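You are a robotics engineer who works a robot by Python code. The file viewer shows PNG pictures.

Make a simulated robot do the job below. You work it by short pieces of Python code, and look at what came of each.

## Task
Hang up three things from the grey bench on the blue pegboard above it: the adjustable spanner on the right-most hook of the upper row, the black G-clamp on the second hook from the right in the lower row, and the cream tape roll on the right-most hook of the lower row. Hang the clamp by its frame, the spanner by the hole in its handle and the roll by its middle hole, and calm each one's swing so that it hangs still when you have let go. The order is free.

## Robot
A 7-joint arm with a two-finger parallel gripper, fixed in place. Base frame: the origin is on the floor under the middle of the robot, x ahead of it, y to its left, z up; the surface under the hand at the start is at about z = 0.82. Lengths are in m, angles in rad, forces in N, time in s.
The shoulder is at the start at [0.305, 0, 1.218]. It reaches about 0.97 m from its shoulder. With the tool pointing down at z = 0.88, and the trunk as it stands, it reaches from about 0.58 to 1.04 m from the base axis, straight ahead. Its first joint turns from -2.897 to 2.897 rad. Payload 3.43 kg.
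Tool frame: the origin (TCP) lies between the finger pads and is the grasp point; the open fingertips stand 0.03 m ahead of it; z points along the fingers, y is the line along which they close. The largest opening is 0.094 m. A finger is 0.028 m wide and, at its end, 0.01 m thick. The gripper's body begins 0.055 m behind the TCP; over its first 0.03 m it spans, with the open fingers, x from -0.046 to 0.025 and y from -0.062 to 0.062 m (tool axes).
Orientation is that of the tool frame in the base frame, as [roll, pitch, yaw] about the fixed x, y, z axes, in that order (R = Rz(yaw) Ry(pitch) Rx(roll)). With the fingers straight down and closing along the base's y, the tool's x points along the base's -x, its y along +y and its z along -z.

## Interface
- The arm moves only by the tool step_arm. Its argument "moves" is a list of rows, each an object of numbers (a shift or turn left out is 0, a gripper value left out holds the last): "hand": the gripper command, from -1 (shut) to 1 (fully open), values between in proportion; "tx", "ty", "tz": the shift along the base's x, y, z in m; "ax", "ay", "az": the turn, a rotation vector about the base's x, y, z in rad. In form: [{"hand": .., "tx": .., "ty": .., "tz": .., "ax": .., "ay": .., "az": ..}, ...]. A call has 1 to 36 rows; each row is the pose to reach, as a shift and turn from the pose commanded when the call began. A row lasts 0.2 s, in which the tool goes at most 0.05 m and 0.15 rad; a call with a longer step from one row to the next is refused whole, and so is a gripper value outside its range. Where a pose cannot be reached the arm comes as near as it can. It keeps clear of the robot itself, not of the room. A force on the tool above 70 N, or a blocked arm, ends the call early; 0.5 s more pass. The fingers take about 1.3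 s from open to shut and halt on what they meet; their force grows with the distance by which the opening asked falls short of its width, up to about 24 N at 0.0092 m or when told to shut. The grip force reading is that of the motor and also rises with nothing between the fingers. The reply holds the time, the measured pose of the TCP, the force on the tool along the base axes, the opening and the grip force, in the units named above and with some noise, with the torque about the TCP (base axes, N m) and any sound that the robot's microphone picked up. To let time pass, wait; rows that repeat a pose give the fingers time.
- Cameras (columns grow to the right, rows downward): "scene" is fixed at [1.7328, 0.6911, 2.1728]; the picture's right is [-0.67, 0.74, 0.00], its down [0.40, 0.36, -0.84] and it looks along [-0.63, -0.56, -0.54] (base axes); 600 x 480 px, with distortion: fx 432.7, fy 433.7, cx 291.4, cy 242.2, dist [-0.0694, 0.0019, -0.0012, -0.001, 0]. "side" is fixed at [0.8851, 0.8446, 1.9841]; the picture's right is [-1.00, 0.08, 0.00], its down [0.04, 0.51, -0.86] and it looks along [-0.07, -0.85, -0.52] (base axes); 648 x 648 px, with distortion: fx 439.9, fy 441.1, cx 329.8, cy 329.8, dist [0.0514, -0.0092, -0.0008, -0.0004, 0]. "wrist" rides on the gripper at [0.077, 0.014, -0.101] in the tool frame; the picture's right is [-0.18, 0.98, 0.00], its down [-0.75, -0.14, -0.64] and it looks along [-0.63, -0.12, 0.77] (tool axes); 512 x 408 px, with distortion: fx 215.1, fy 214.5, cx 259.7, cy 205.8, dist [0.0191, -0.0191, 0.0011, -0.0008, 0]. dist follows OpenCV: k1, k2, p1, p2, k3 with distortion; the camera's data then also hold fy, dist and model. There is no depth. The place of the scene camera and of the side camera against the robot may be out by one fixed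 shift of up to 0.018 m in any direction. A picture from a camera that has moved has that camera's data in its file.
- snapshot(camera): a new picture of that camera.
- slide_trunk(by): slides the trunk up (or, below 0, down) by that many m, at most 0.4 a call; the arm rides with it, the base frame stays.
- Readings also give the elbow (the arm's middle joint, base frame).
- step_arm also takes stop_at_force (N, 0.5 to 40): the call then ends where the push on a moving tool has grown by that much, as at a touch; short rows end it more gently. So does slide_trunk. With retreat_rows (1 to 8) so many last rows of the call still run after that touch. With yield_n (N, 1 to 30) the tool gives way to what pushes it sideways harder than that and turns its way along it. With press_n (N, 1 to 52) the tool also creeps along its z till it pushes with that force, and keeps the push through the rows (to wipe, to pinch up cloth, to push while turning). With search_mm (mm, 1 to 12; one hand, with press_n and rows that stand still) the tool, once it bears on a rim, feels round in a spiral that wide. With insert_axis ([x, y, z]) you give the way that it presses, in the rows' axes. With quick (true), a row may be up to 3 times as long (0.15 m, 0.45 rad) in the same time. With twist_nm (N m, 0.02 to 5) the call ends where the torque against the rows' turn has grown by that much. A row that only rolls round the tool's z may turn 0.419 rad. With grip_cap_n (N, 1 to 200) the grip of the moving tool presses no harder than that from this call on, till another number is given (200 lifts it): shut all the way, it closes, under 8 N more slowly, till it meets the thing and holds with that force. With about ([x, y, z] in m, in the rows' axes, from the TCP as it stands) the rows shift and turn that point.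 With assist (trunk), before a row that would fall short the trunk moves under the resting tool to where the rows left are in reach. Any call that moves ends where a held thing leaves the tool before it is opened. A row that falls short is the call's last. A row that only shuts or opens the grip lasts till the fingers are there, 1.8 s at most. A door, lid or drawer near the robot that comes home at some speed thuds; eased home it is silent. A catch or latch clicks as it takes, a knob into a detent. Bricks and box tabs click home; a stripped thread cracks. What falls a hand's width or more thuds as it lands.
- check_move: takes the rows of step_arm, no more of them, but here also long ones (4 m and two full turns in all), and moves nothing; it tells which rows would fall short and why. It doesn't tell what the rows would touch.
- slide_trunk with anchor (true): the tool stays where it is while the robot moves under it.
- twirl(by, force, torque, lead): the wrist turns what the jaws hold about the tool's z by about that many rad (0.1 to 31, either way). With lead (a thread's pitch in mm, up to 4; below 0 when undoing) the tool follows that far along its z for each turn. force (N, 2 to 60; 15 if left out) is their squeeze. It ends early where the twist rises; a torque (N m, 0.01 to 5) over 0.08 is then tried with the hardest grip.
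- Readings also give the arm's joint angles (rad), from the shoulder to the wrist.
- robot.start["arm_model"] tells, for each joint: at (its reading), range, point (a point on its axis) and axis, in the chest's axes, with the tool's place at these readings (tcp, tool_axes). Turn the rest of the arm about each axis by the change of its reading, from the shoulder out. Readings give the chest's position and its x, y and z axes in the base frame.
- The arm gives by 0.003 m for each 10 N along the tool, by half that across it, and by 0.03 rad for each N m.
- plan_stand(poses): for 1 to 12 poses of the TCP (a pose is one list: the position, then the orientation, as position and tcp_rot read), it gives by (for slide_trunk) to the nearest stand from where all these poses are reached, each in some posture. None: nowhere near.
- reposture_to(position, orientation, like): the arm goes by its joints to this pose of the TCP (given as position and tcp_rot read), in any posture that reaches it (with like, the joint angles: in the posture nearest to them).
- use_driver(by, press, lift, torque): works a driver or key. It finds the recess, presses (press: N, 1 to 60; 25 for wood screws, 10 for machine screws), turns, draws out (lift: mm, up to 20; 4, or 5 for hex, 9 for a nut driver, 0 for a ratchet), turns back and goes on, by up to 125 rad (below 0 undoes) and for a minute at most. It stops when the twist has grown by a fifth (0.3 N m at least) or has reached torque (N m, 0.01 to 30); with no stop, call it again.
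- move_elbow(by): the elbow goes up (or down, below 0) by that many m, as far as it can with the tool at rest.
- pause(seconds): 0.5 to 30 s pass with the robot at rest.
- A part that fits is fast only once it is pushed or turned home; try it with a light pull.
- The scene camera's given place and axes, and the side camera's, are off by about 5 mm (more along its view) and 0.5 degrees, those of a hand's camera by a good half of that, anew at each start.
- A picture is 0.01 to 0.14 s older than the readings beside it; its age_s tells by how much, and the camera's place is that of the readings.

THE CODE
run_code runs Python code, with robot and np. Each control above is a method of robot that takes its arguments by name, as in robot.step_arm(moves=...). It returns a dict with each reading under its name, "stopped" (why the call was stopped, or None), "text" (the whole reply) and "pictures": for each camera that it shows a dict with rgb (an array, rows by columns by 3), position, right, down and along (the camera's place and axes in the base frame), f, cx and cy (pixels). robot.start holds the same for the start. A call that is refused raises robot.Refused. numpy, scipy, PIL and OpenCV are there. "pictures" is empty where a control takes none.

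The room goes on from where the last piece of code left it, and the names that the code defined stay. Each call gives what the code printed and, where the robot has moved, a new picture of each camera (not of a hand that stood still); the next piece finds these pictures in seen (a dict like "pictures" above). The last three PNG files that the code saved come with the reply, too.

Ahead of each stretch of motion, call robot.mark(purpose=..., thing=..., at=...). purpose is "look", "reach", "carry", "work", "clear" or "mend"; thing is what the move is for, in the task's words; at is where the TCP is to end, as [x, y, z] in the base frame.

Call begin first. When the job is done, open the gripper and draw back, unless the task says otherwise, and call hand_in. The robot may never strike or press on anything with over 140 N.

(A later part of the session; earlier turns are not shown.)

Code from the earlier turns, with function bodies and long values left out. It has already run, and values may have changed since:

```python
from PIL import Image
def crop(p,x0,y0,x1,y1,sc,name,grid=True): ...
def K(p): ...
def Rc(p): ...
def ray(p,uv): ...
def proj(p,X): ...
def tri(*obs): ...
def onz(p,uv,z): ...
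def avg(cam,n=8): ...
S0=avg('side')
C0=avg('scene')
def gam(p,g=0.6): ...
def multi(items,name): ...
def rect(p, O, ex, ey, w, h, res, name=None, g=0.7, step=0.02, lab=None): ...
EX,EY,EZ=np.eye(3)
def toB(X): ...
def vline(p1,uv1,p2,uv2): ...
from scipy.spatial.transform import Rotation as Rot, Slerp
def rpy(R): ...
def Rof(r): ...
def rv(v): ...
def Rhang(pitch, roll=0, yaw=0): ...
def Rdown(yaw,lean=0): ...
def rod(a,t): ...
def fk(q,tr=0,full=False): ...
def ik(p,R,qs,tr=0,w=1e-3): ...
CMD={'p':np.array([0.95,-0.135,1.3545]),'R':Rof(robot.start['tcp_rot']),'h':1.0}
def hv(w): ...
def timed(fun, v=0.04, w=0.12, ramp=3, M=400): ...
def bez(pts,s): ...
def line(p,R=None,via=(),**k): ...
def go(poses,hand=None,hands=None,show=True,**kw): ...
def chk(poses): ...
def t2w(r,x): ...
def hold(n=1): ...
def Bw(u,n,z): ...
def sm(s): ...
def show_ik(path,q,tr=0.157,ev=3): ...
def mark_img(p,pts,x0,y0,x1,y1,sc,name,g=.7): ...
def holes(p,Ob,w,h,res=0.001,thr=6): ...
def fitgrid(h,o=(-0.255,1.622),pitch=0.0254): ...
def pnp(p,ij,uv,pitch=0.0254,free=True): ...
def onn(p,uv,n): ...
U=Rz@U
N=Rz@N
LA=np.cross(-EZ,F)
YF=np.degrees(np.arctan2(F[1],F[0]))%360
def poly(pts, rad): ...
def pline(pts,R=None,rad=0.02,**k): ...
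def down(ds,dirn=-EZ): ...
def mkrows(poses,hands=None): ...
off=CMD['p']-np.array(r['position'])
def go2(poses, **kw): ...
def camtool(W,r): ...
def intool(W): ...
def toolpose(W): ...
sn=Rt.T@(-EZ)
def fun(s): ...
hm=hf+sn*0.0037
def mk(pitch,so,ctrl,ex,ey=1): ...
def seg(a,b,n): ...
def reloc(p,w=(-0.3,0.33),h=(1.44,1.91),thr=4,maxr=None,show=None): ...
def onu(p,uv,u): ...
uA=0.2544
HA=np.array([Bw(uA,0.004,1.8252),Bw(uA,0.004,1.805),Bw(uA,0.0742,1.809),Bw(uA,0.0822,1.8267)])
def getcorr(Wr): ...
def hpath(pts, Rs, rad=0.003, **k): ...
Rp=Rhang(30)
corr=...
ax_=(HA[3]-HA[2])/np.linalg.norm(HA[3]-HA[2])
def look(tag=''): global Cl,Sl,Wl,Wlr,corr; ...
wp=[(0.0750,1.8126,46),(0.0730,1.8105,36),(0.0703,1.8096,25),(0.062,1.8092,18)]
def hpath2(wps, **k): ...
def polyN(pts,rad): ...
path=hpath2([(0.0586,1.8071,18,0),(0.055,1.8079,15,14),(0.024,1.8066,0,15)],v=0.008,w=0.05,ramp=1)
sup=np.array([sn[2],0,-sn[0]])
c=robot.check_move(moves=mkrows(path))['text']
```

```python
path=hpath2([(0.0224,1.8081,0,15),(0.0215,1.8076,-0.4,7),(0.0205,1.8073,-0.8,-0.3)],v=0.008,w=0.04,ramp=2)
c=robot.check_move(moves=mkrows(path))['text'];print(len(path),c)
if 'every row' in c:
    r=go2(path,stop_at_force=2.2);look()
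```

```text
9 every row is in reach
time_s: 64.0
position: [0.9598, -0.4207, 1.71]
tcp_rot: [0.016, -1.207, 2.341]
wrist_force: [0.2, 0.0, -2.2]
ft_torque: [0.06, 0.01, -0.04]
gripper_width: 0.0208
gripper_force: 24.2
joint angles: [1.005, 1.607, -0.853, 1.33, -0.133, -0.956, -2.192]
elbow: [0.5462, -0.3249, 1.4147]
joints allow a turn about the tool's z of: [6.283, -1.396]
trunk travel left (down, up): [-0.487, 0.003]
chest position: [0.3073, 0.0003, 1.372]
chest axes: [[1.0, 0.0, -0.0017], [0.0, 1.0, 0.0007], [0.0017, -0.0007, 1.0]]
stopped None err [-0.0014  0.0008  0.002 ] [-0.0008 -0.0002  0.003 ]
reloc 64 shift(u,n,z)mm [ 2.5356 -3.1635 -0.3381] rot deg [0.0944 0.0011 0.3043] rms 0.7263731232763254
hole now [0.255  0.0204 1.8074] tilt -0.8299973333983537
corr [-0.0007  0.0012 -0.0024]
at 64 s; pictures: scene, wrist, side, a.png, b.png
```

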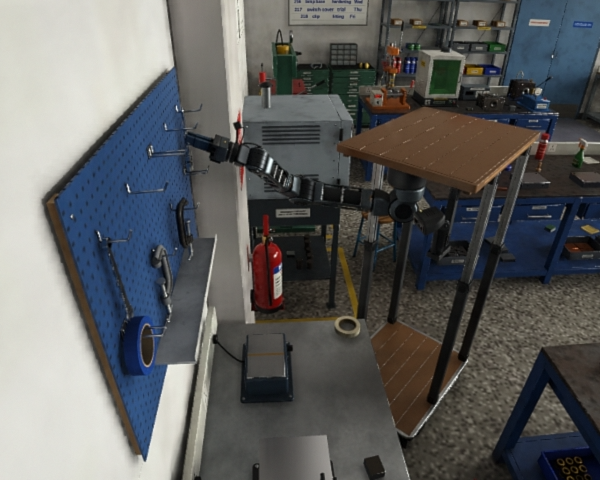

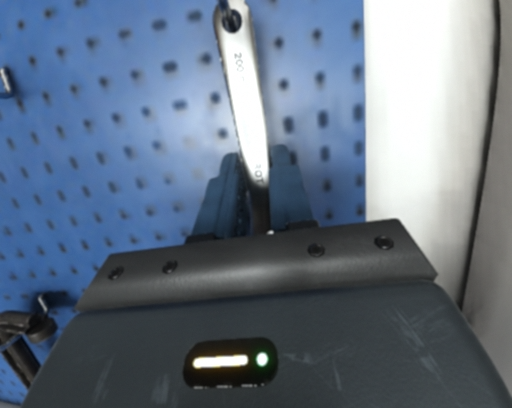

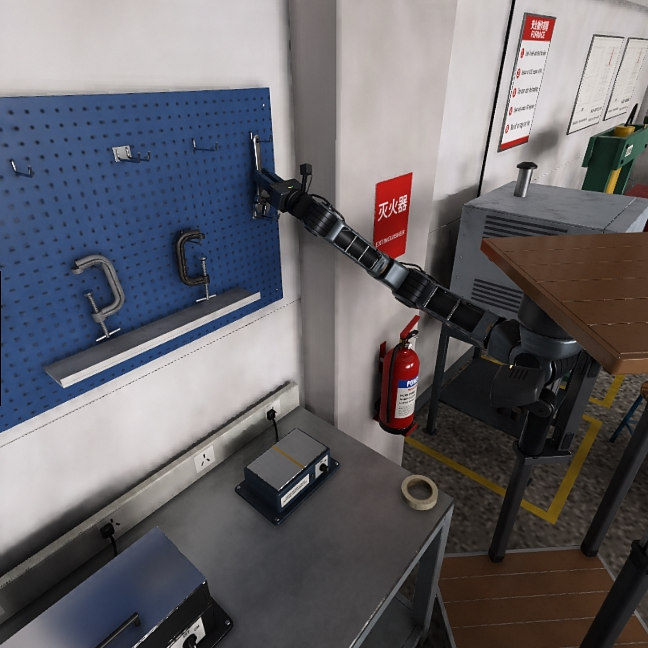

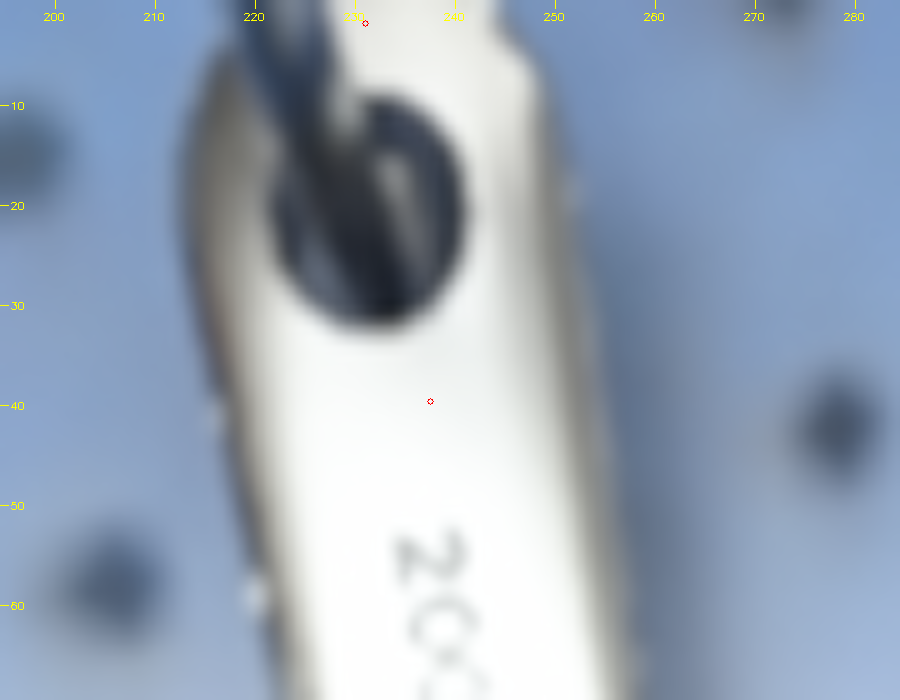

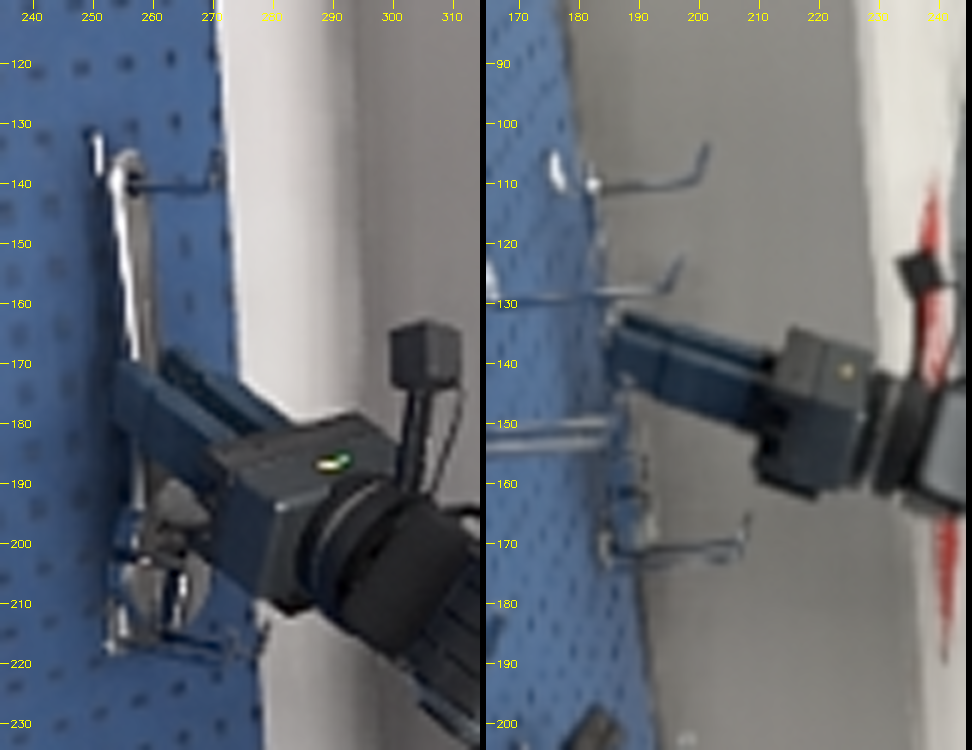

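```python
d=-EZ*0.0052-U*0.0008
path=[(CMD['p']+d*t,CMD['R'].copy()) for t in(0.3,0.6,0.85,1,1,1,1)]
r=go2(path);look()
```

```text
time_s: 65.4
position: [0.9603, -0.4193, 1.7061]
tcp_rot: [0.01, -1.205, 2.345]
wrist_force: [-0.4, -0.8, 2.5]
mean force: [0.1, -0.9, 2.33]
ft_torque: [0.05, -0.04, -0.01]
gripper_width: 0.0208
gripper_force: 24.0
joint angles: [1.005, 1.599, -0.853, 1.335, -0.145, -0.956, -2.185]
elbow: [0.5466, -0.3226, 1.4091]
joints allow a turn about the tool's z of: [6.283, -1.396]
trunk travel left (down, up): [-0.487, 0.003]
chest position: [0.3071, 0.0003, 1.3721]
chest axes: [[1.0, 0.0, -0.0015], [0.0, 1.0, 0.0007], [0.0015, -0.0007, 1.0]]
stopped None err [-0.0014  0.0017  0.0033] [-0.0008 -0.0031  0.0014]
reloc 64 shift(u,n,z)mm [ 1.5745 -3.1282  0.2025] rot deg [0.1253 0.0838 0.4365] rms 0.7737551173909689
hole now [0.2544 0.0207 1.8042] tilt -1.0275064780650558
corr [-0.0004  0.0011 -0.0043]
at 65 s; pictures: scene, wrist, side, a.png, b.png
```

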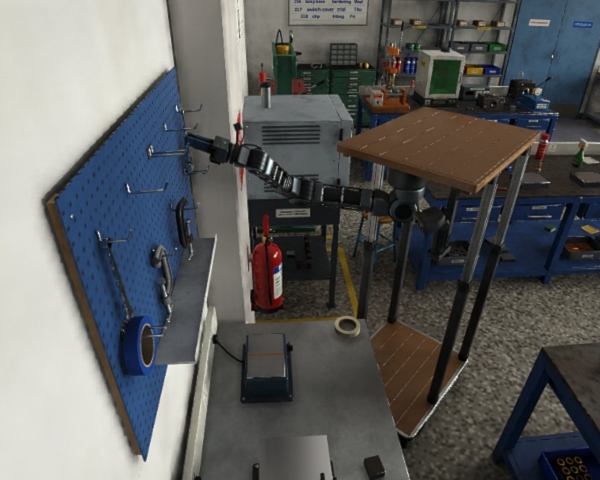

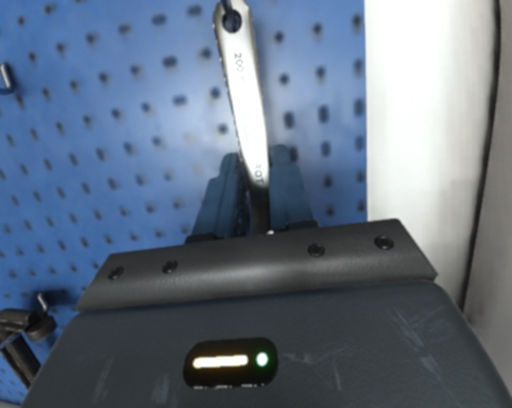

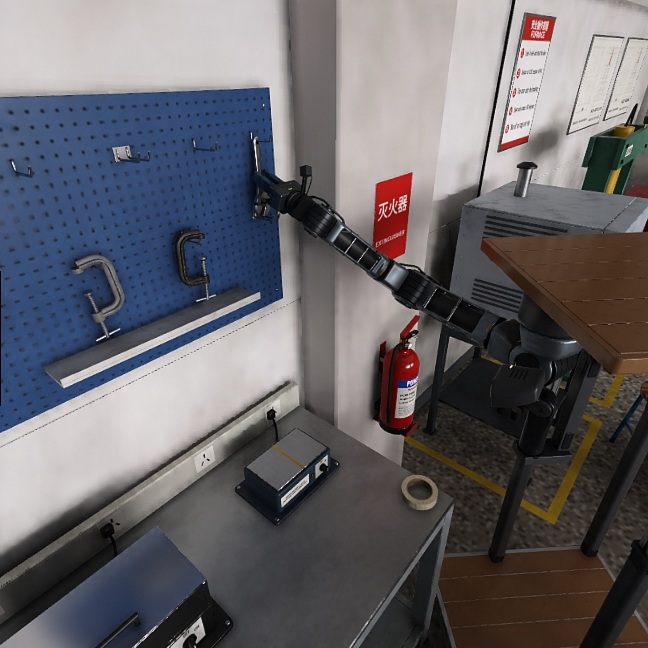

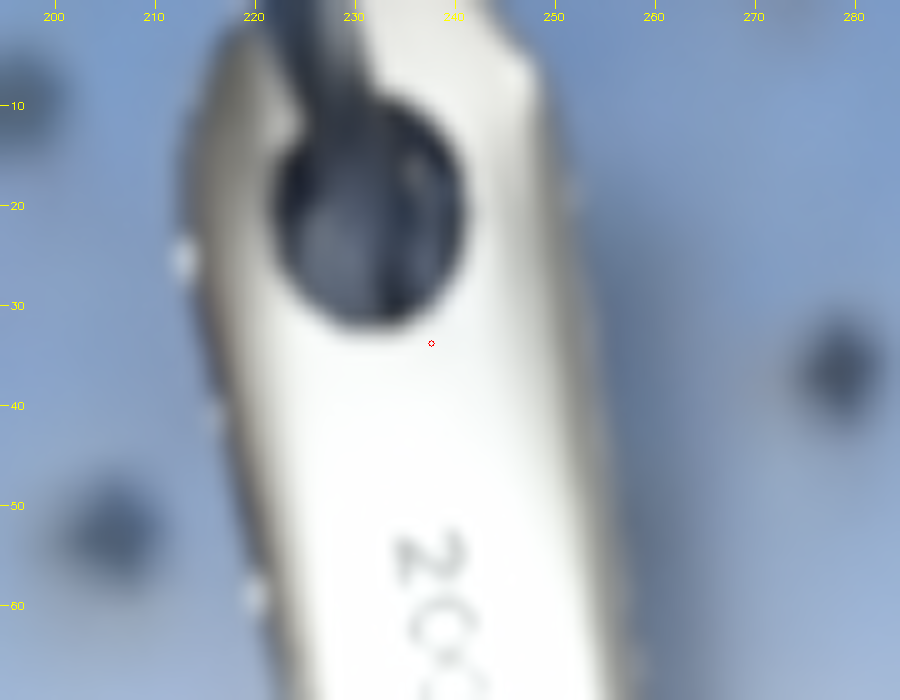

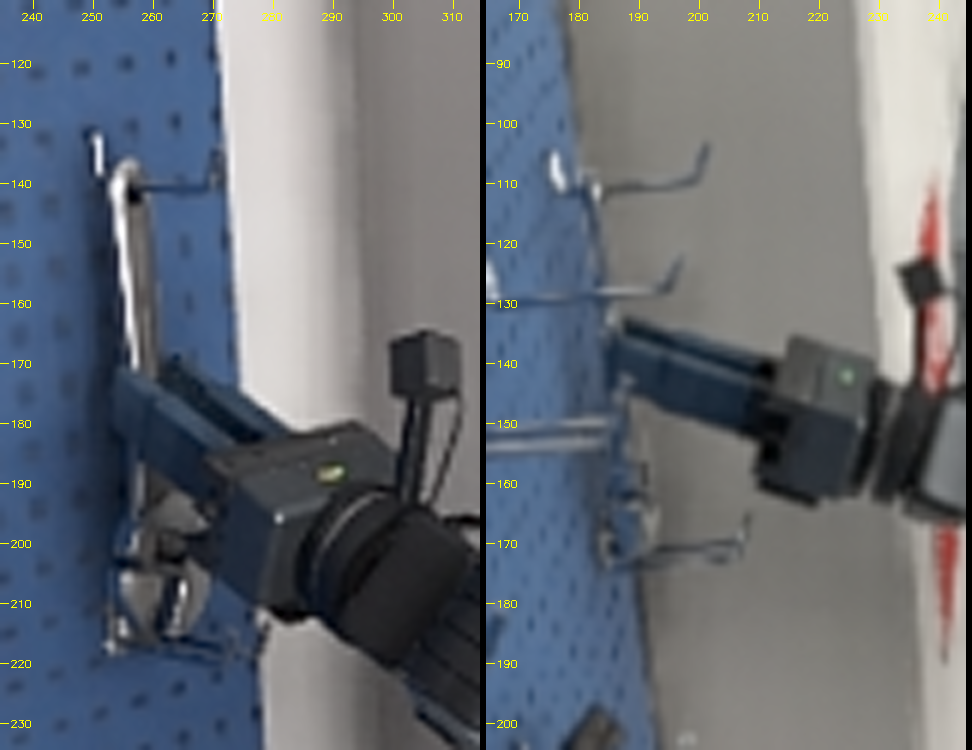

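```python
pret=CMD['p']+N*0.15+EZ*0.005
robot.mark(purpose='clear',thing='adjustable spanner',at=list(map(float,pret)))
r=go(hold(6),hands=[hv(w) for w in(0.0185,0.022,0.0255,0.0255,0.0255,0.032)])
W20=avg('wrist',3);S20=avg('side',4);C20=avg('scene',4)
multi([(gam(Wl,.9),190,0,320,250,4),(gam(W20,.9),190,0,320,250,4)],'a.png')
multi([(gam(S20,.7),235,110,315,235,6),(gam(C20,.7),165,80,245,205,6)],'b.png')
```

```text
time_s: 67.8
position: [0.9605, -0.4194, 1.7062]
tcp_rot: [0.019, -1.21, 2.339]
wrist_force: [0.0, -0.6, 0.8]
mean force: [0.02, 0.13, -0.65]
ft_torque: [0.0, -0.02, 0.02]
gripper_width: 0.0319
gripper_force: 0.0
joint angles: [1.007, 1.602, -0.855, 1.335, -0.138, -0.956, -2.19]
elbow: [0.5444, -0.3231, 1.4127]
joints allow a turn about the tool's z of: [6.283, -1.396]
trunk travel left (down, up): [-0.488, 0.002]
chest position: [0.3072, 0.0004, 1.372]
chest axes: [[1.0, 0.0, -0.0016], [0.0, 1.0, 0.0007], [0.0016, -0.0007, 1.0]]
stopped None err [-0.0012  0.0016  0.0034] [0.0006 0.0027 0.0038]
at 68 s; pictures: scene, wrist, side, a.png, b.png
```

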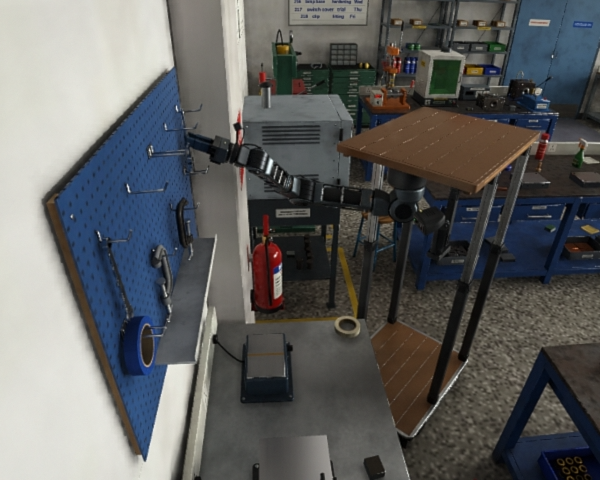

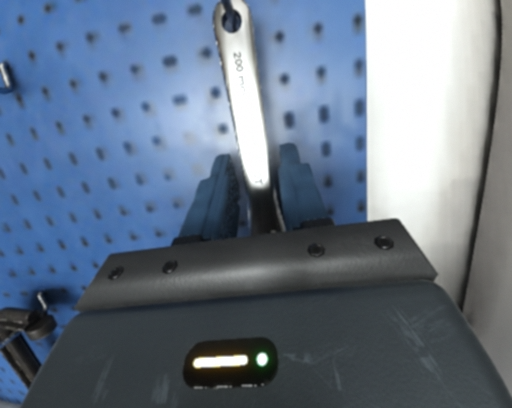

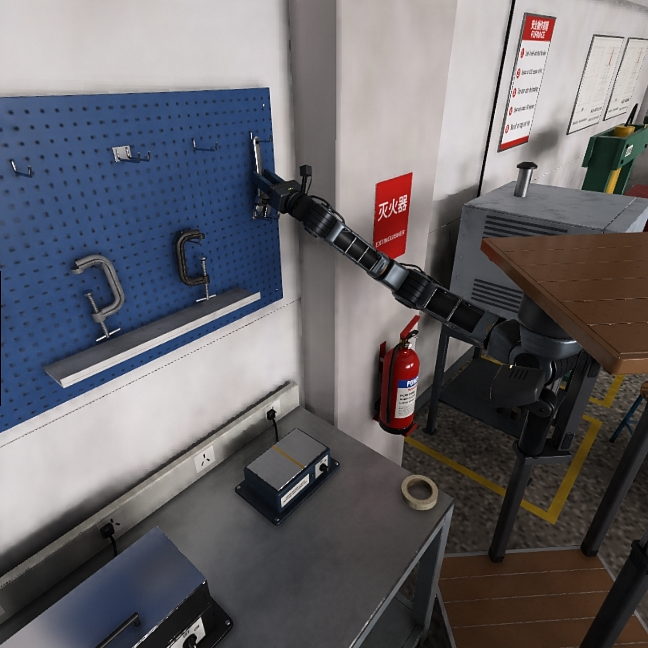

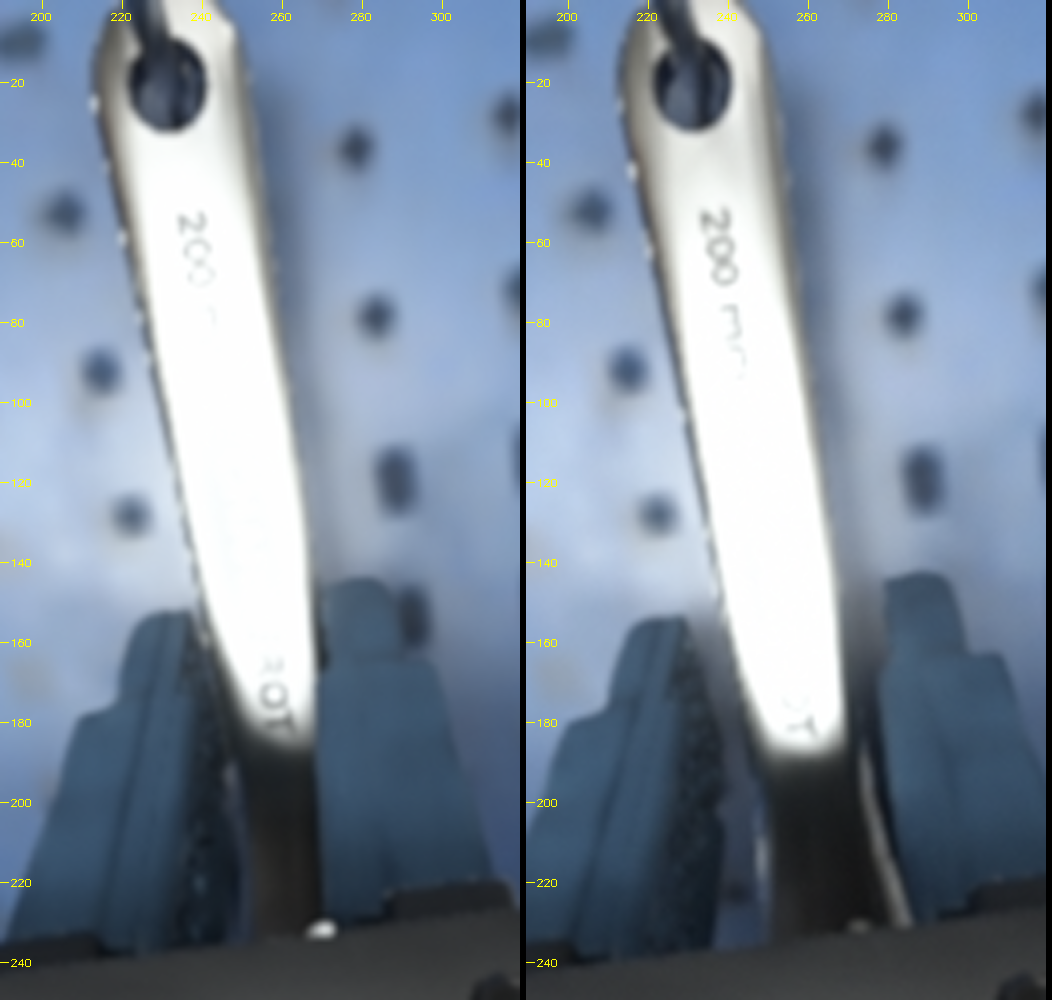

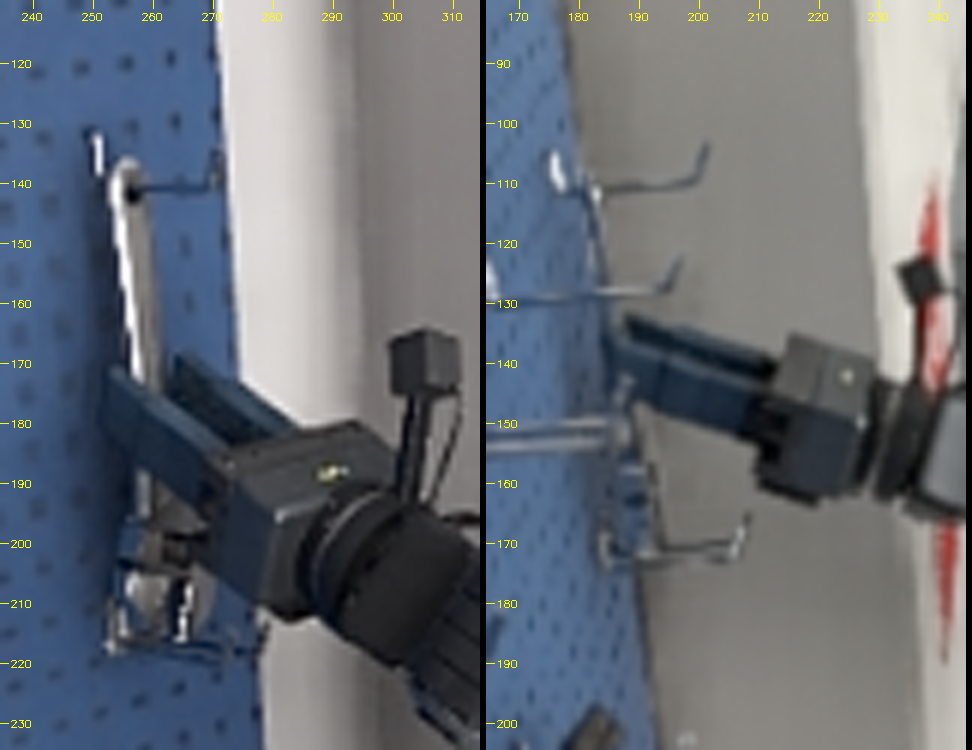

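```python
p0=CMD['p'].copy();R0=CMD['R'].copy();pret=p0+N*0.14-EZ*0.01;a_=Rot.from_matrix(Rhang(-3)@R0.T).as_rotvec()
path=timed(lambda s:(bez([p0,p0+N*0.08+EZ*0.002,pret],s),rv(a_*s*s)@R0),v=0.028,w=0.1,ramp=3)
c=robot.check_move(moves=mkrows(path))['text'];print(len(path),c)
r=go2(path,hand=hv(0.048))
W21=avg('wrist',6);S21=avg('side',6);C21=avg('scene',6);W21r=reloc(W21)
uC=0.254
HC=np.array([Bw(uC+sg*0.0127,n,z) for sg in(-1,1) for n,z in[(0.005,1.602),(0.075,1.606),(0.082,1.623)]])
mark_img(W21r,HC,190,0,330,240,4,'a.png',g=.8)
multi([(gam(S21,.7),235,110,315,235,7),(gam(C21,.7),165,80,245,205,7)],'b.png')
print('ext',toB(tri((S0,(403,385)),(C0,(268,280)))[0]))
RC=np.array([0.529,-0.0655,0.844]);YR=YF+30;Rg=Rdown(YR)
p0=CMD['p'].copy();p1=RC-Rg[:,1]*0.0462+[0,0,0.075]+off
def fun(s): return bez([p0,Bw(0.24,0.32,1.5),p1+[0.02,-0.02,0.2],p1],s), rv(LA*np.radians(93)*(1-s))@Rdown(YF+30*s)
path=timed(fun,v=0.046,w=0.14)
chk(path+[(p1-[0,0,0.065],Rg)]);show_ik(path,np.array(r['joint angles']))
```

```text
9 every row is in reach
time_s: 69.8
position: [0.8614, -0.3217, 1.6954]
tcp_rot: [-0.027, -1.521, 2.381]
wrist_force: [0.2, 0.3, -1.0]
ft_torque: [-0.02, 0.0, 0.0]
gripper_width: 0.0465
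gripper_force: 0.0
joint angles: [1.066, 1.642, -0.759, 1.763, 0.215, -1.583, -2.342]
elbow: [0.5224, -0.3358, 1.431]
joints allow a turn about the tool's z of: [6.283, -0.873]
trunk travel left (down, up): [-0.488, 0.002]
chest position: [0.307, 0.0006, 1.372]
chest axes: [[1.0, 0.0, -0.0015], [0.0, 1.0, 0.0005], [0.0015, -0.0005, 1.0]]
stopped None err [-0.0017 -0.      0.0026] [0.0028 0.0009 0.001 ]
reloc 155 shift(u,n,z)mm [0.3122 0.2659 0.3253] rot deg [-0.0016  0.1852  0.0661] rms 0.45552328938445596
ext [0.78   0.2573 0.7652]
24 would fall short: row 12, 13, 14, 15, 16, 17, 18, 19, 20, 21, 22, 23, 24 (row 12: joint 4 at its end (1 is at the shoulder); short by 0.04 m and 0.07 rad; another posture of the arm reaches the last pose; with assist the robot looks for a place from which the rows are in reach)
0 [0.2533 0.1952 1.6836] [ 1.07  1.62 -0.77  1.79  0.22 -1.61 -2.34] 0.0 [0.5077 0.4179 1.4247]
3 [0.2504 0.2523 1.6005] [ 1.08  1.55 -0.79  2.01  0.34 -1.9  -2.33] 0.0 [0.514  0.4167 1.3952]
6 [0.2508 0.3282 1.4895] [ 1.26  1.67 -1.02  2.27  0.76 -2.01 -1.93] 0.0 [0.5739 0.4396 1.4337]
9 [0.2537 0.4023 1.3773] [ 1.3   1.7  -1.19  2.49  1.02 -2.01 -1.62] 0.0 [0.5869 0.4463 1.4403]
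12 [0.2579 0.4734 1.2632] [ 1.23  1.6  -1.4   2.57  1.12 -2.01 -1.44] 0.0258 [0.5589 0.4297 1.3931]
15 [0.2626 0.5394 1.1461] [ 1.17  1.47 -1.72  2.57  1.05 -1.89 -1.35] 0.0458 [0.5359 0.4247 1.3286]
18 [0.267  0.596  1.0243] [ 1.08  1.55 -2.21  2.57  0.86 -1.45 -1.17] 0.0194 [0.5073 0.4161 1.3422]
21 [0.2689 0.625  0.9279] [ 1.12  1.42 -2.4   2.43  0.78 -1.23 -1.32] 0.0 [0.5249 0.4295 1.2845]
22 [0.2689 0.6268 0.9168] [ 1.12  1.4  -2.41  2.4   0.79 -1.19 -1.36] 0.0 [0.5256 0.4309 1.2797]
at 70 s; pictures: scene, wrist, side, a.png, b.png
```

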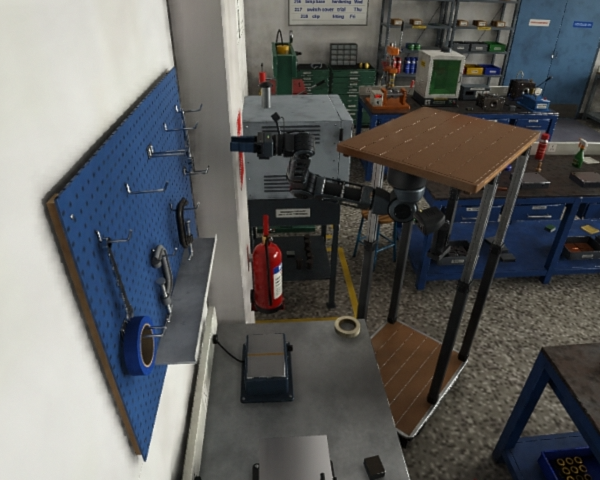

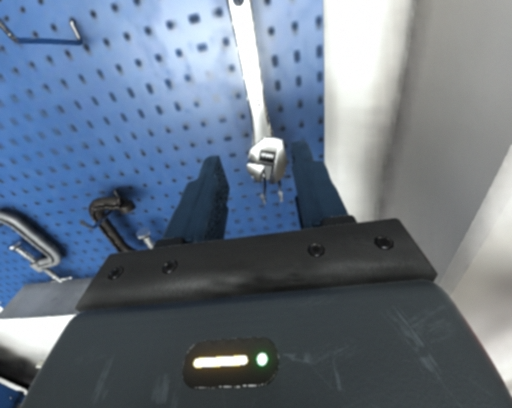

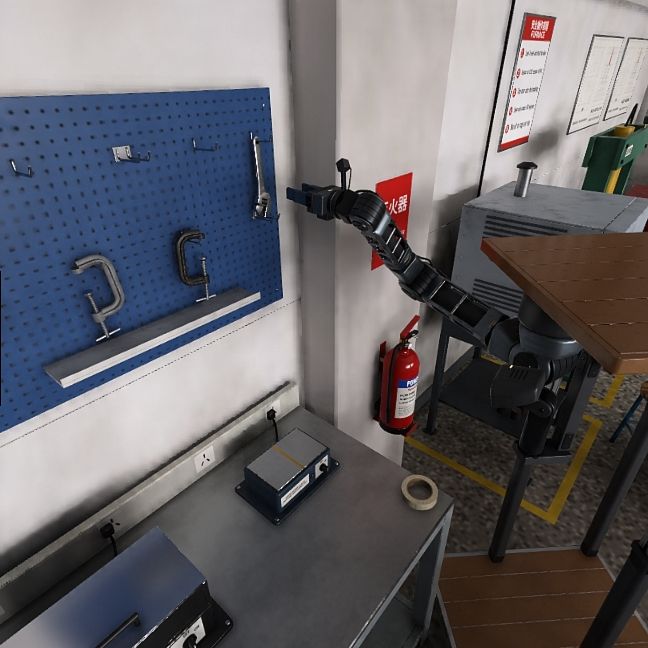

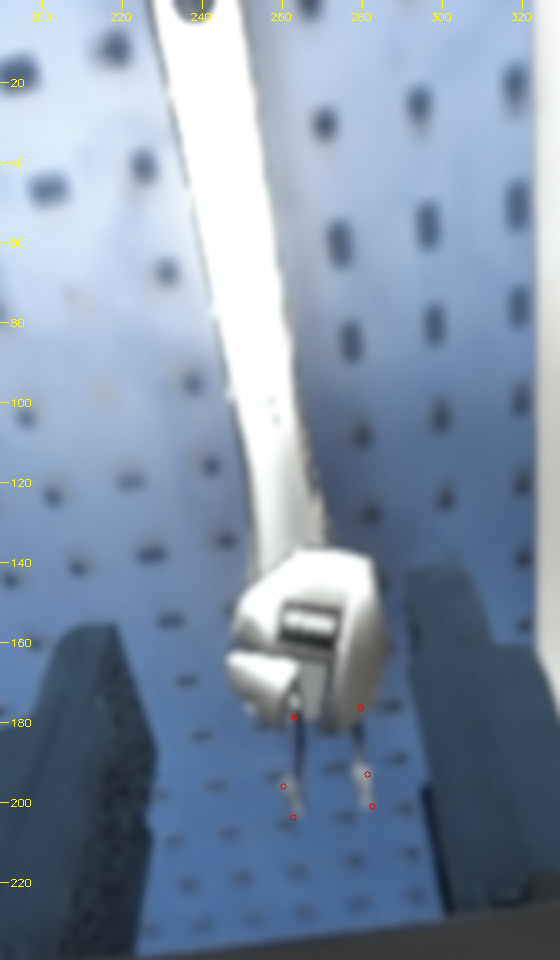

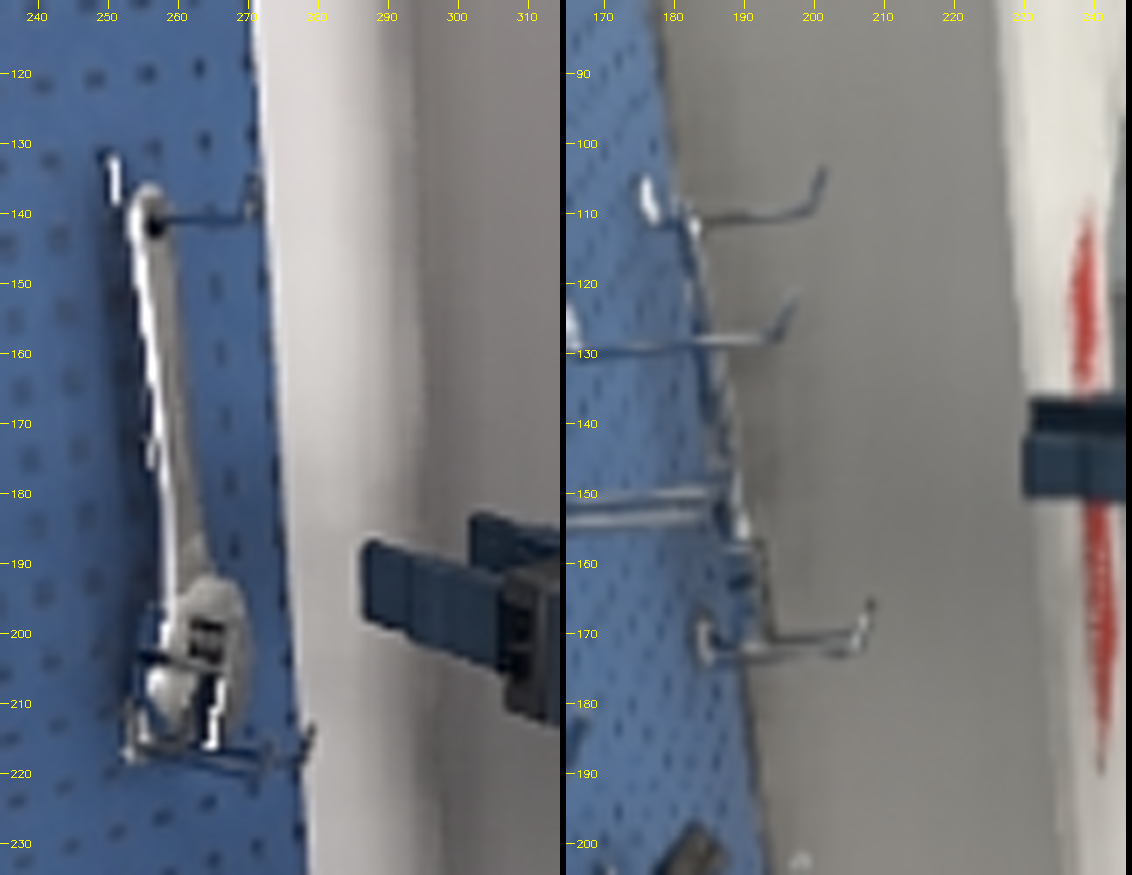

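```python
p1=RC-Rg[:,1]*0.0462+[0,0,0.06]+off
def fun(s): return bez([p0,Bw(0.24,0.25,1.45),Bw(0.26,0.47,1.03),p1],s), rv(LA*np.radians(93)*(1-s))@Rdown(YF+30*s)
path=timed(fun,v=0.046,w=0.14)
c=robot.check_move(moves=mkrows(path+[(p1-[0,0,0.05],Rg)]))['text'];print(len(path),c);show_ik(path,np.array(r['joint angles']))
if 'every row' in c:
    robot.mark(purpose='reach',thing='cream tape roll',at=list(map(float,p1-[0,0,0.048])))
    r=go2(path,hand=hv(0.046))
    W22=avg('wrist',4);R22=r
    pt,Rt=toolpose(W22)
    rect(W22,[pt[0],pt[1],0.844],Rt[:,1],Rt[:,0],(-0.05,0.12),(-0.08,0.08),0.0002,'a.png',step=0.01,g=.9)
```

```text
23 every row is in reach
0 [0.2534 0.1917 1.6818] [ 1.07  1.62 -0.78  1.78  0.21 -1.6  -2.34] 0.0 [0.5077 0.4177 1.4229]
3 [0.25   0.2225 1.5838] [ 1.09  1.51 -0.82  1.96  0.3  -1.81 -2.33] 0.0 [0.5176 0.4171 1.3788]
6 [0.2492 0.2732 1.4564] [ 1.15  1.38 -0.94  2.18  0.42 -2.01 -2.25] 0.0 [0.5338 0.4252 1.3205]
9 [0.2509 0.3313 1.3323] [ 1.28  1.4  -1.22  2.36  0.66 -2.01 -1.94] 0.0 [0.5801 0.4418 1.3188]
12 [0.2542 0.3958 1.2114] [ 1.33  1.28 -1.46  2.47  0.7  -2.01 -1.82] 0.0 [0.5914 0.46   1.2629]
15 [0.2586 0.4672 1.0945] [ 1.41  1.12 -1.74  2.52  0.64 -1.95 -1.79] 0.0 [0.6019 0.4957 1.1942]
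18 [0.264  0.5477 0.9838] [ 1.51  1.01 -2.05  2.47  0.61 -1.8  -1.81] 0.0 [0.6163 0.5393 1.145 ]
21 [0.2684 0.6181 0.9092] [ 1.58  0.95 -2.26  2.38  0.65 -1.65 -1.86] 0.0 [0.6235 0.5686 1.1198]
22 [0.2689 0.6268 0.9018] [ 1.58  0.94 -2.28  2.37  0.66 -1.63 -1.87] 0.0 [0.624  0.5716 1.1174]
time_s: 75.5
position: [0.5423, -0.0212, 0.9025]
tcp_rot: [-3.14, -0.001, -0.266]
wrist_force: [0.1, 0.0, 0.0]
ft_torque: [0.01, 0.01, -0.02]
gripper_width: 0.0465
gripper_force: 0.1
joint angles: [1.325, 1.197, -2.344, 2.389, 0.744, -1.389, -1.58]
elbow: [0.4235, -0.3472, 1.2004]
joints allow a turn about the tool's z of: [5.585, -1.92]
trunk travel left (down, up): [-0.488, 0.002]
chest position: [0.3066, -0.0015, 1.3724]
chest axes: [[1.0, 0.0, -0.0013], [0.0, 1.0, 0.0004], [0.0013, -0.0004, 1.0]]
stopped None err [-0.0015  0.0004  0.0007] [ 0.0013 -0.0014 -0.001 ]
at 76 s; pictures: scene, wrist, side, a.png
```

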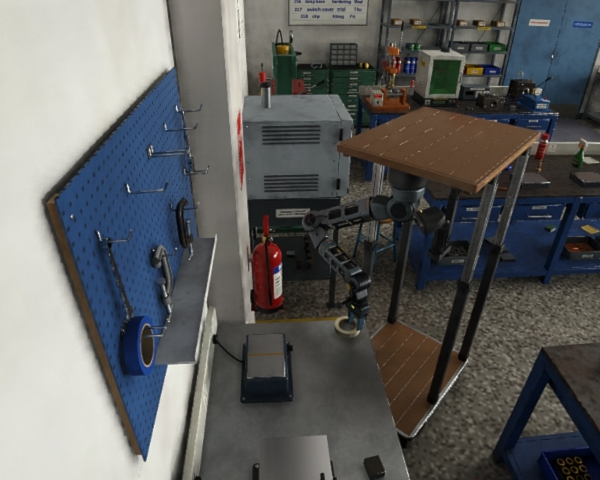

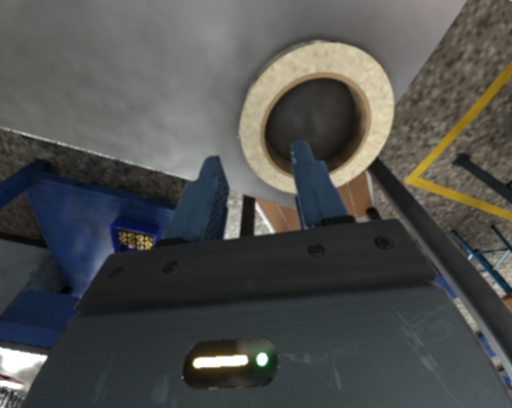

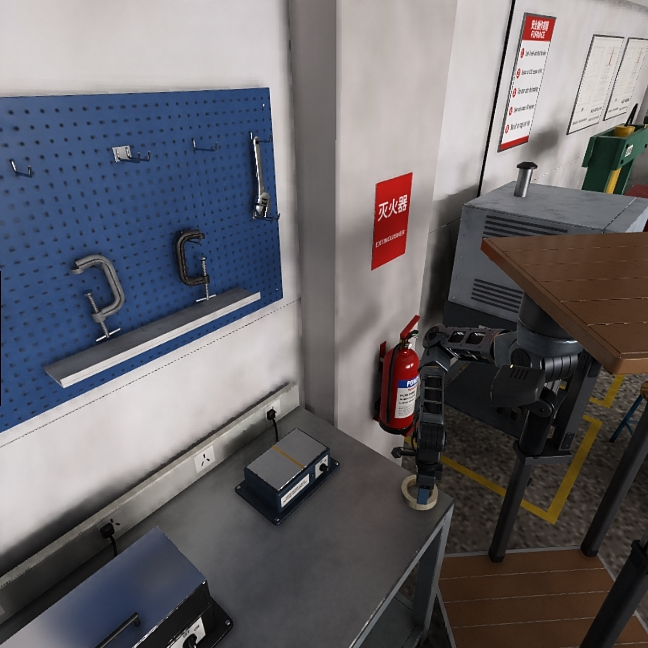

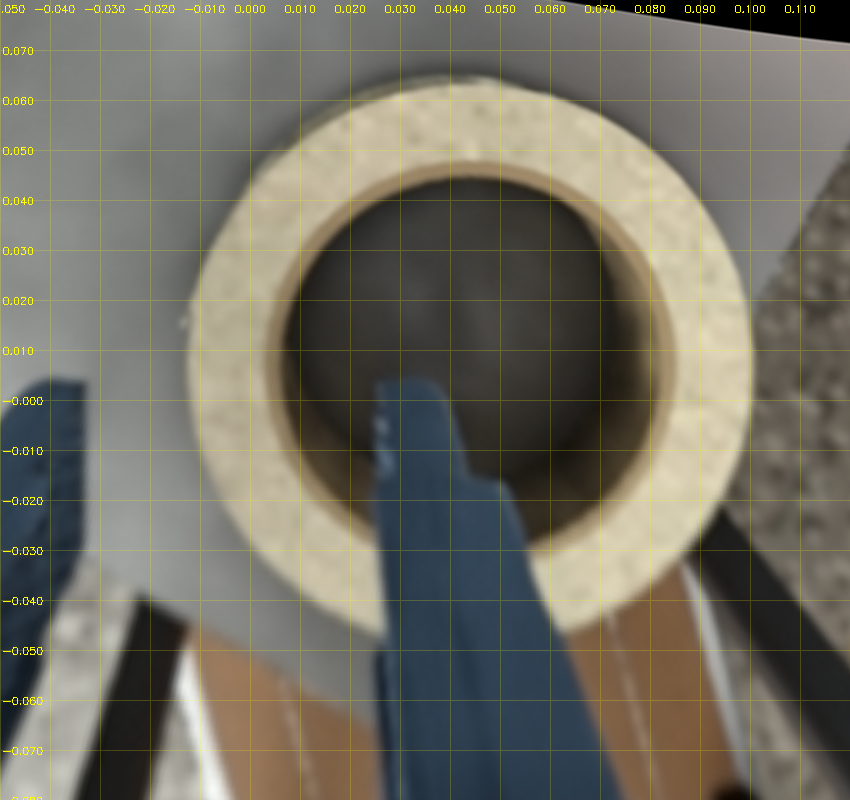

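```python
pg=CMD['p']+Rg[:,0]*0.0035-Rg[:,1]*0.0017-EZ*0.0485
robot.mark(purpose='reach',thing='cream tape roll',at=list(map(float,pg)))
r=go2(line(pg,via=[pg+EZ*0.025],v=0.015,ramp=2))
W23=avg('wrist',4);R23=r
pt,Rt=toolpose(W23)
rect(W23,[pt[0],pt[1],0.844],Rt[:,1],Rt[:,0],(-0.05,0.12),(-0.08,0.08),0.0002,'a.png',step=0.01,g=.9)
```

```text
time_s: 77.2
position: [0.545, -0.0201, 0.8558]
tcp_rot: [-3.14, 0.001, -0.266]
wrist_force: [0.1, 0.4, -0.4]
ft_torque: [-0.01, 0.0, 0.0]
gripper_width: 0.0465
gripper_force: 0.0
joint angles: [1.314, 1.143, -2.407, 2.272, 0.682, -1.318, -1.606]
elbow: [0.4227, -0.3338, 1.1809]
joints allow a turn about the tool's z of: [5.411, -1.745]
trunk travel left (down, up): [-0.488, 0.002]
chest position: [0.3066, -0.0015, 1.3719]
chest axes: [[1.0, 0.0, -0.0013], [0.0, 1.0, 0.0004], [0.0013, -0.0004, 1.0]]
stopped None err [-0.0026  0.0007  0.0025] [ 0.0018  0.0005 -0.001 ]
at 77 s; pictures: scene, wrist, side, a.png
```

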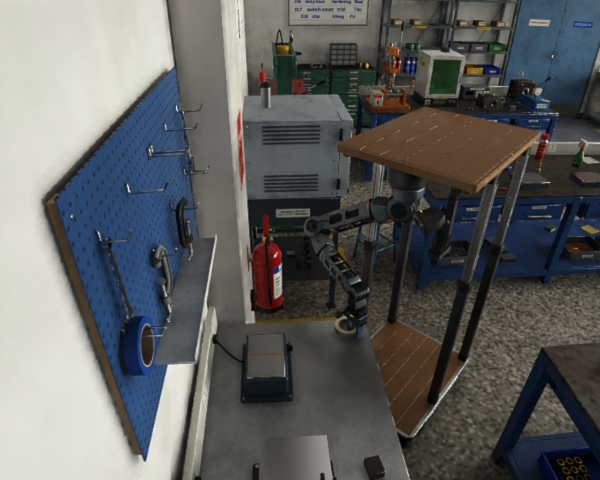

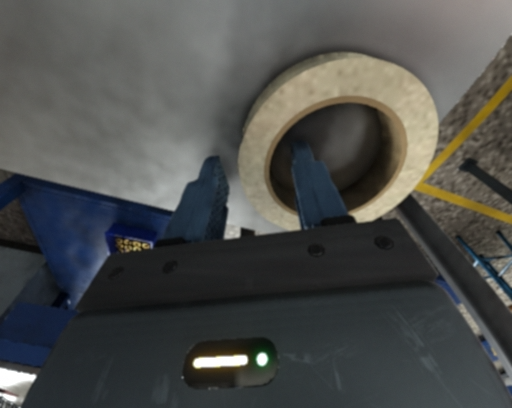

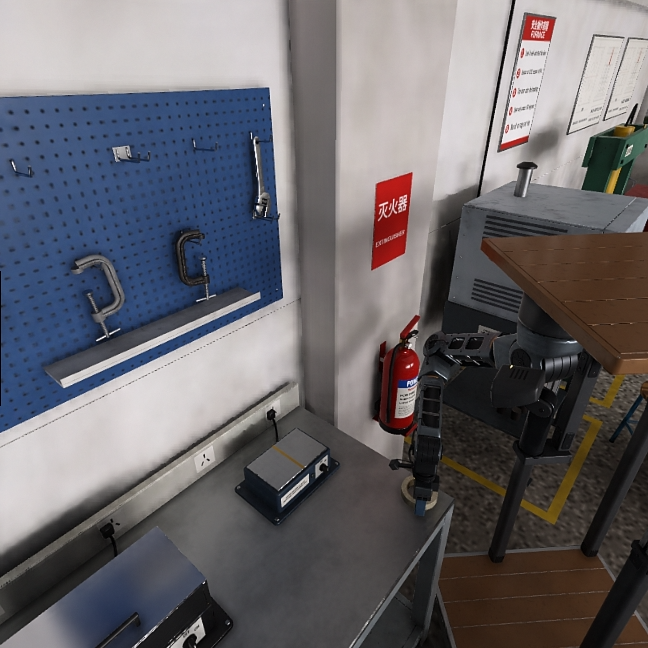

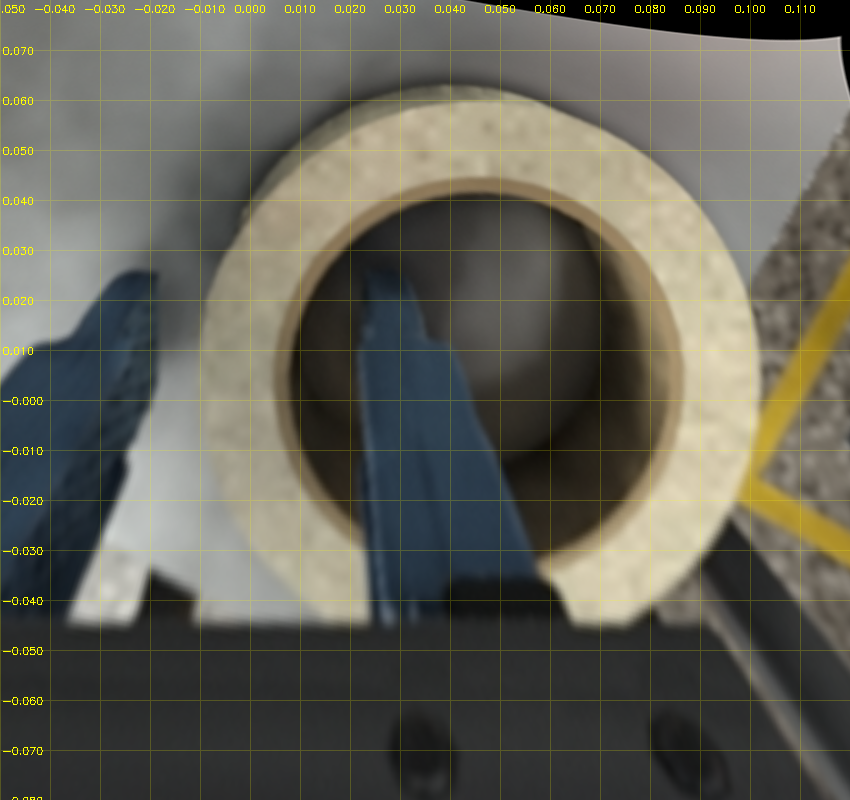

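```python
r=go2(hold(1),hands=[-1])
W24=avg('wrist',3)
rc=np.array([0.004,0.046,0.0238]);Rr=Rhang(0,-30)
p0=CMD['p'].copy();p1=Bw(uC,0.14,1.597)-Rr@rc+off
def fun(s):
    g=sm(min(1,max(0,(s-0.04)/0.96)))*0.5+0.5*max(0,(s-0.04)/0.96)
    return bez([p0,p0+[0,0,0.13],Bw(0.25,0.36,1.0),Bw(0.22,0.25,1.5),p1],s), rv(LA*np.pi/2*g)@Rg
print(Rot.from_matrix(fun(1)[1]@Rr.T).magnitude())
path=timed(fun,v=0.044,w=0.14)
c=robot.check_move(moves=mkrows(path+[(p1-N*0.086,Rr),(p1-N*0.086-EZ*0.027,Rr)]))['text'];print(len(path),c);show_ik(path,np.array(r['joint angles']))
if 'every row' in c and 0.014<r['gripper_width']<0.028:
    robot.mark(purpose='carry',thing='cream tape roll',at=list(map(float,p1-N*0.086-EZ*0.026)))
    r=go2(path)
    W25=avg('wrist',6);S25=avg('side',4);C25=avg('scene',4);W25r=reloc(W25,h=(1.33,1.91))
    HC=np.array([Bw(uC+sg*0.0112,n,z) for sg in(-1,1) for n,z in[(0.005,1.602),(0.075,1.606),(0.082,1.623)]])
    mark_img(W25r,HC,220,0,460,240,4,'a.png',g=.8)
    ims=[rect(intool(W),[0,0,0.0125],EY,EX,(-0.02,0.11),(-0.06,0.07),0.0002,step=0.01,g=.9) for W in(W24,W25)]
    Image.fromarray(np.hstack(ims)).save('b.png')
    pt,Rt=toolpose(W25r);print(toB(pt+Rt@rc))
```

```text
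time_s: 78.1
position: [0.5452, -0.0197, 0.8553]
tcp_rot: [-3.14, 0.005, -0.267]
wrist_force: [-0.1, -0.1, 0.4]
mean force: [0.19, -0.24, 0.27]
ft_torque: [0.01, 0.02, 0.04]
gripper_width: 0.0188
gripper_force: 23.5
joint angles: [1.312, 1.143, -2.405, 2.271, 0.684, -1.316, -1.606]
elbow: [0.4191, -0.3349, 1.1814]
joints allow a turn about the tool's z of: [5.411, -1.745]
trunk travel left (down, up): [-0.488, 0.002]
chest position: [0.3064, -0.001, 1.3724]
chest axes: [[1.0, 0.0, -0.0013], [0.0, 1.0, 0.0004], [0.0013, -0.0004, 1.0]]
stopped None err [-0.0024  0.0011  0.002 ] [ 0.0029  0.0044 -0.002 ]
4.719875122490118e-16
23 every row is in reach
0 [0.2657 0.6239 0.864 ] [ 1.31  1.15 -2.39  2.28  0.7  -1.32 -1.61] 0.0 [0.5774 0.488  1.1855]
3 [0.2621 0.5747 0.9456] [ 1.29  1.28 -2.25  2.42  0.7  -1.49 -1.55] 0.0 [0.5772 0.4635 1.2351]
6 [0.2543 0.4866 1.0397] [ 1.26  1.46 -2.06  2.48  0.7  -1.61 -1.55] 0.0 [0.5739 0.4406 1.3107]
9 [0.2457 0.4071 1.141 ] [ 1.26  1.64 -1.89  2.46  0.71 -1.66 -1.61] 0.0 [0.5748 0.4356 1.3896]
12 [0.2371 0.338  1.2498] [ 1.29  1.8  -1.73  2.38  0.71 -1.64 -1.7 ] 0.0 [0.5783 0.447  1.4619]
15 [0.2288 0.2772 1.3634] [ 1.32  1.94 -1.6   2.25  0.67 -1.57 -1.82] 0.0 [0.5792 0.4666 1.5206]
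18 [0.2208 0.2199 1.4789] [ 1.32  2.05 -1.52  2.06  0.61 -1.46 -1.93] 0.0 [0.5715 0.4843 1.563 ]
21 [0.2153 0.1693 1.5611] [ 1.29  2.1  -1.52  1.86  0.52 -1.34 -2.  ] 0.0 [0.5559 0.488  1.5803]
22 [0.2147 0.1614 1.5683] [ 1.28  2.1  -1.52  1.83  0.5  -1.32 -2.  ] 0.0 [0.5532 0.4868 1.5801]
time_s: 83.7
position: [0.9088, -0.3131, 1.5694]
tcp_rot: [1.578, -1.045, 0.77]
wrist_force: [-0.3, -0.2, -0.8]
ft_torque: [0.02, 0.01, 0.0]
gripper_width: 0.0185
gripper_force: 23.9
joint angles: [1.255, 1.894, -1.333, 1.834, 0.396, -1.44, -2.229]
elbow: [0.4598, -0.3491, 1.5081]
joints allow a turn about the tool's z of: [6.283, -0.175]
trunk travel left (down, up): [-0.488, 0.002]
chest position: [0.3077, -0.0007, 1.3736]
chest axes: [[1.0, 0.0, -0.0015], [0.0, 1.0, 0.0006], [0.0015, -0.0006, 1.0]]
stopped None err [-0.0014  0.0004  0.0011] [ 0.001   0.0041 -0.006 ]
reloc 58 shift(u,n,z)mm [4.8883 2.1692 0.6365] rot deg [0.254  0.09   0.2841] rms 0.6688183981582458
[0.2561 0.1401 1.5956]
at 84 s; pictures: scene, wrist, side, a.png, b.png
```

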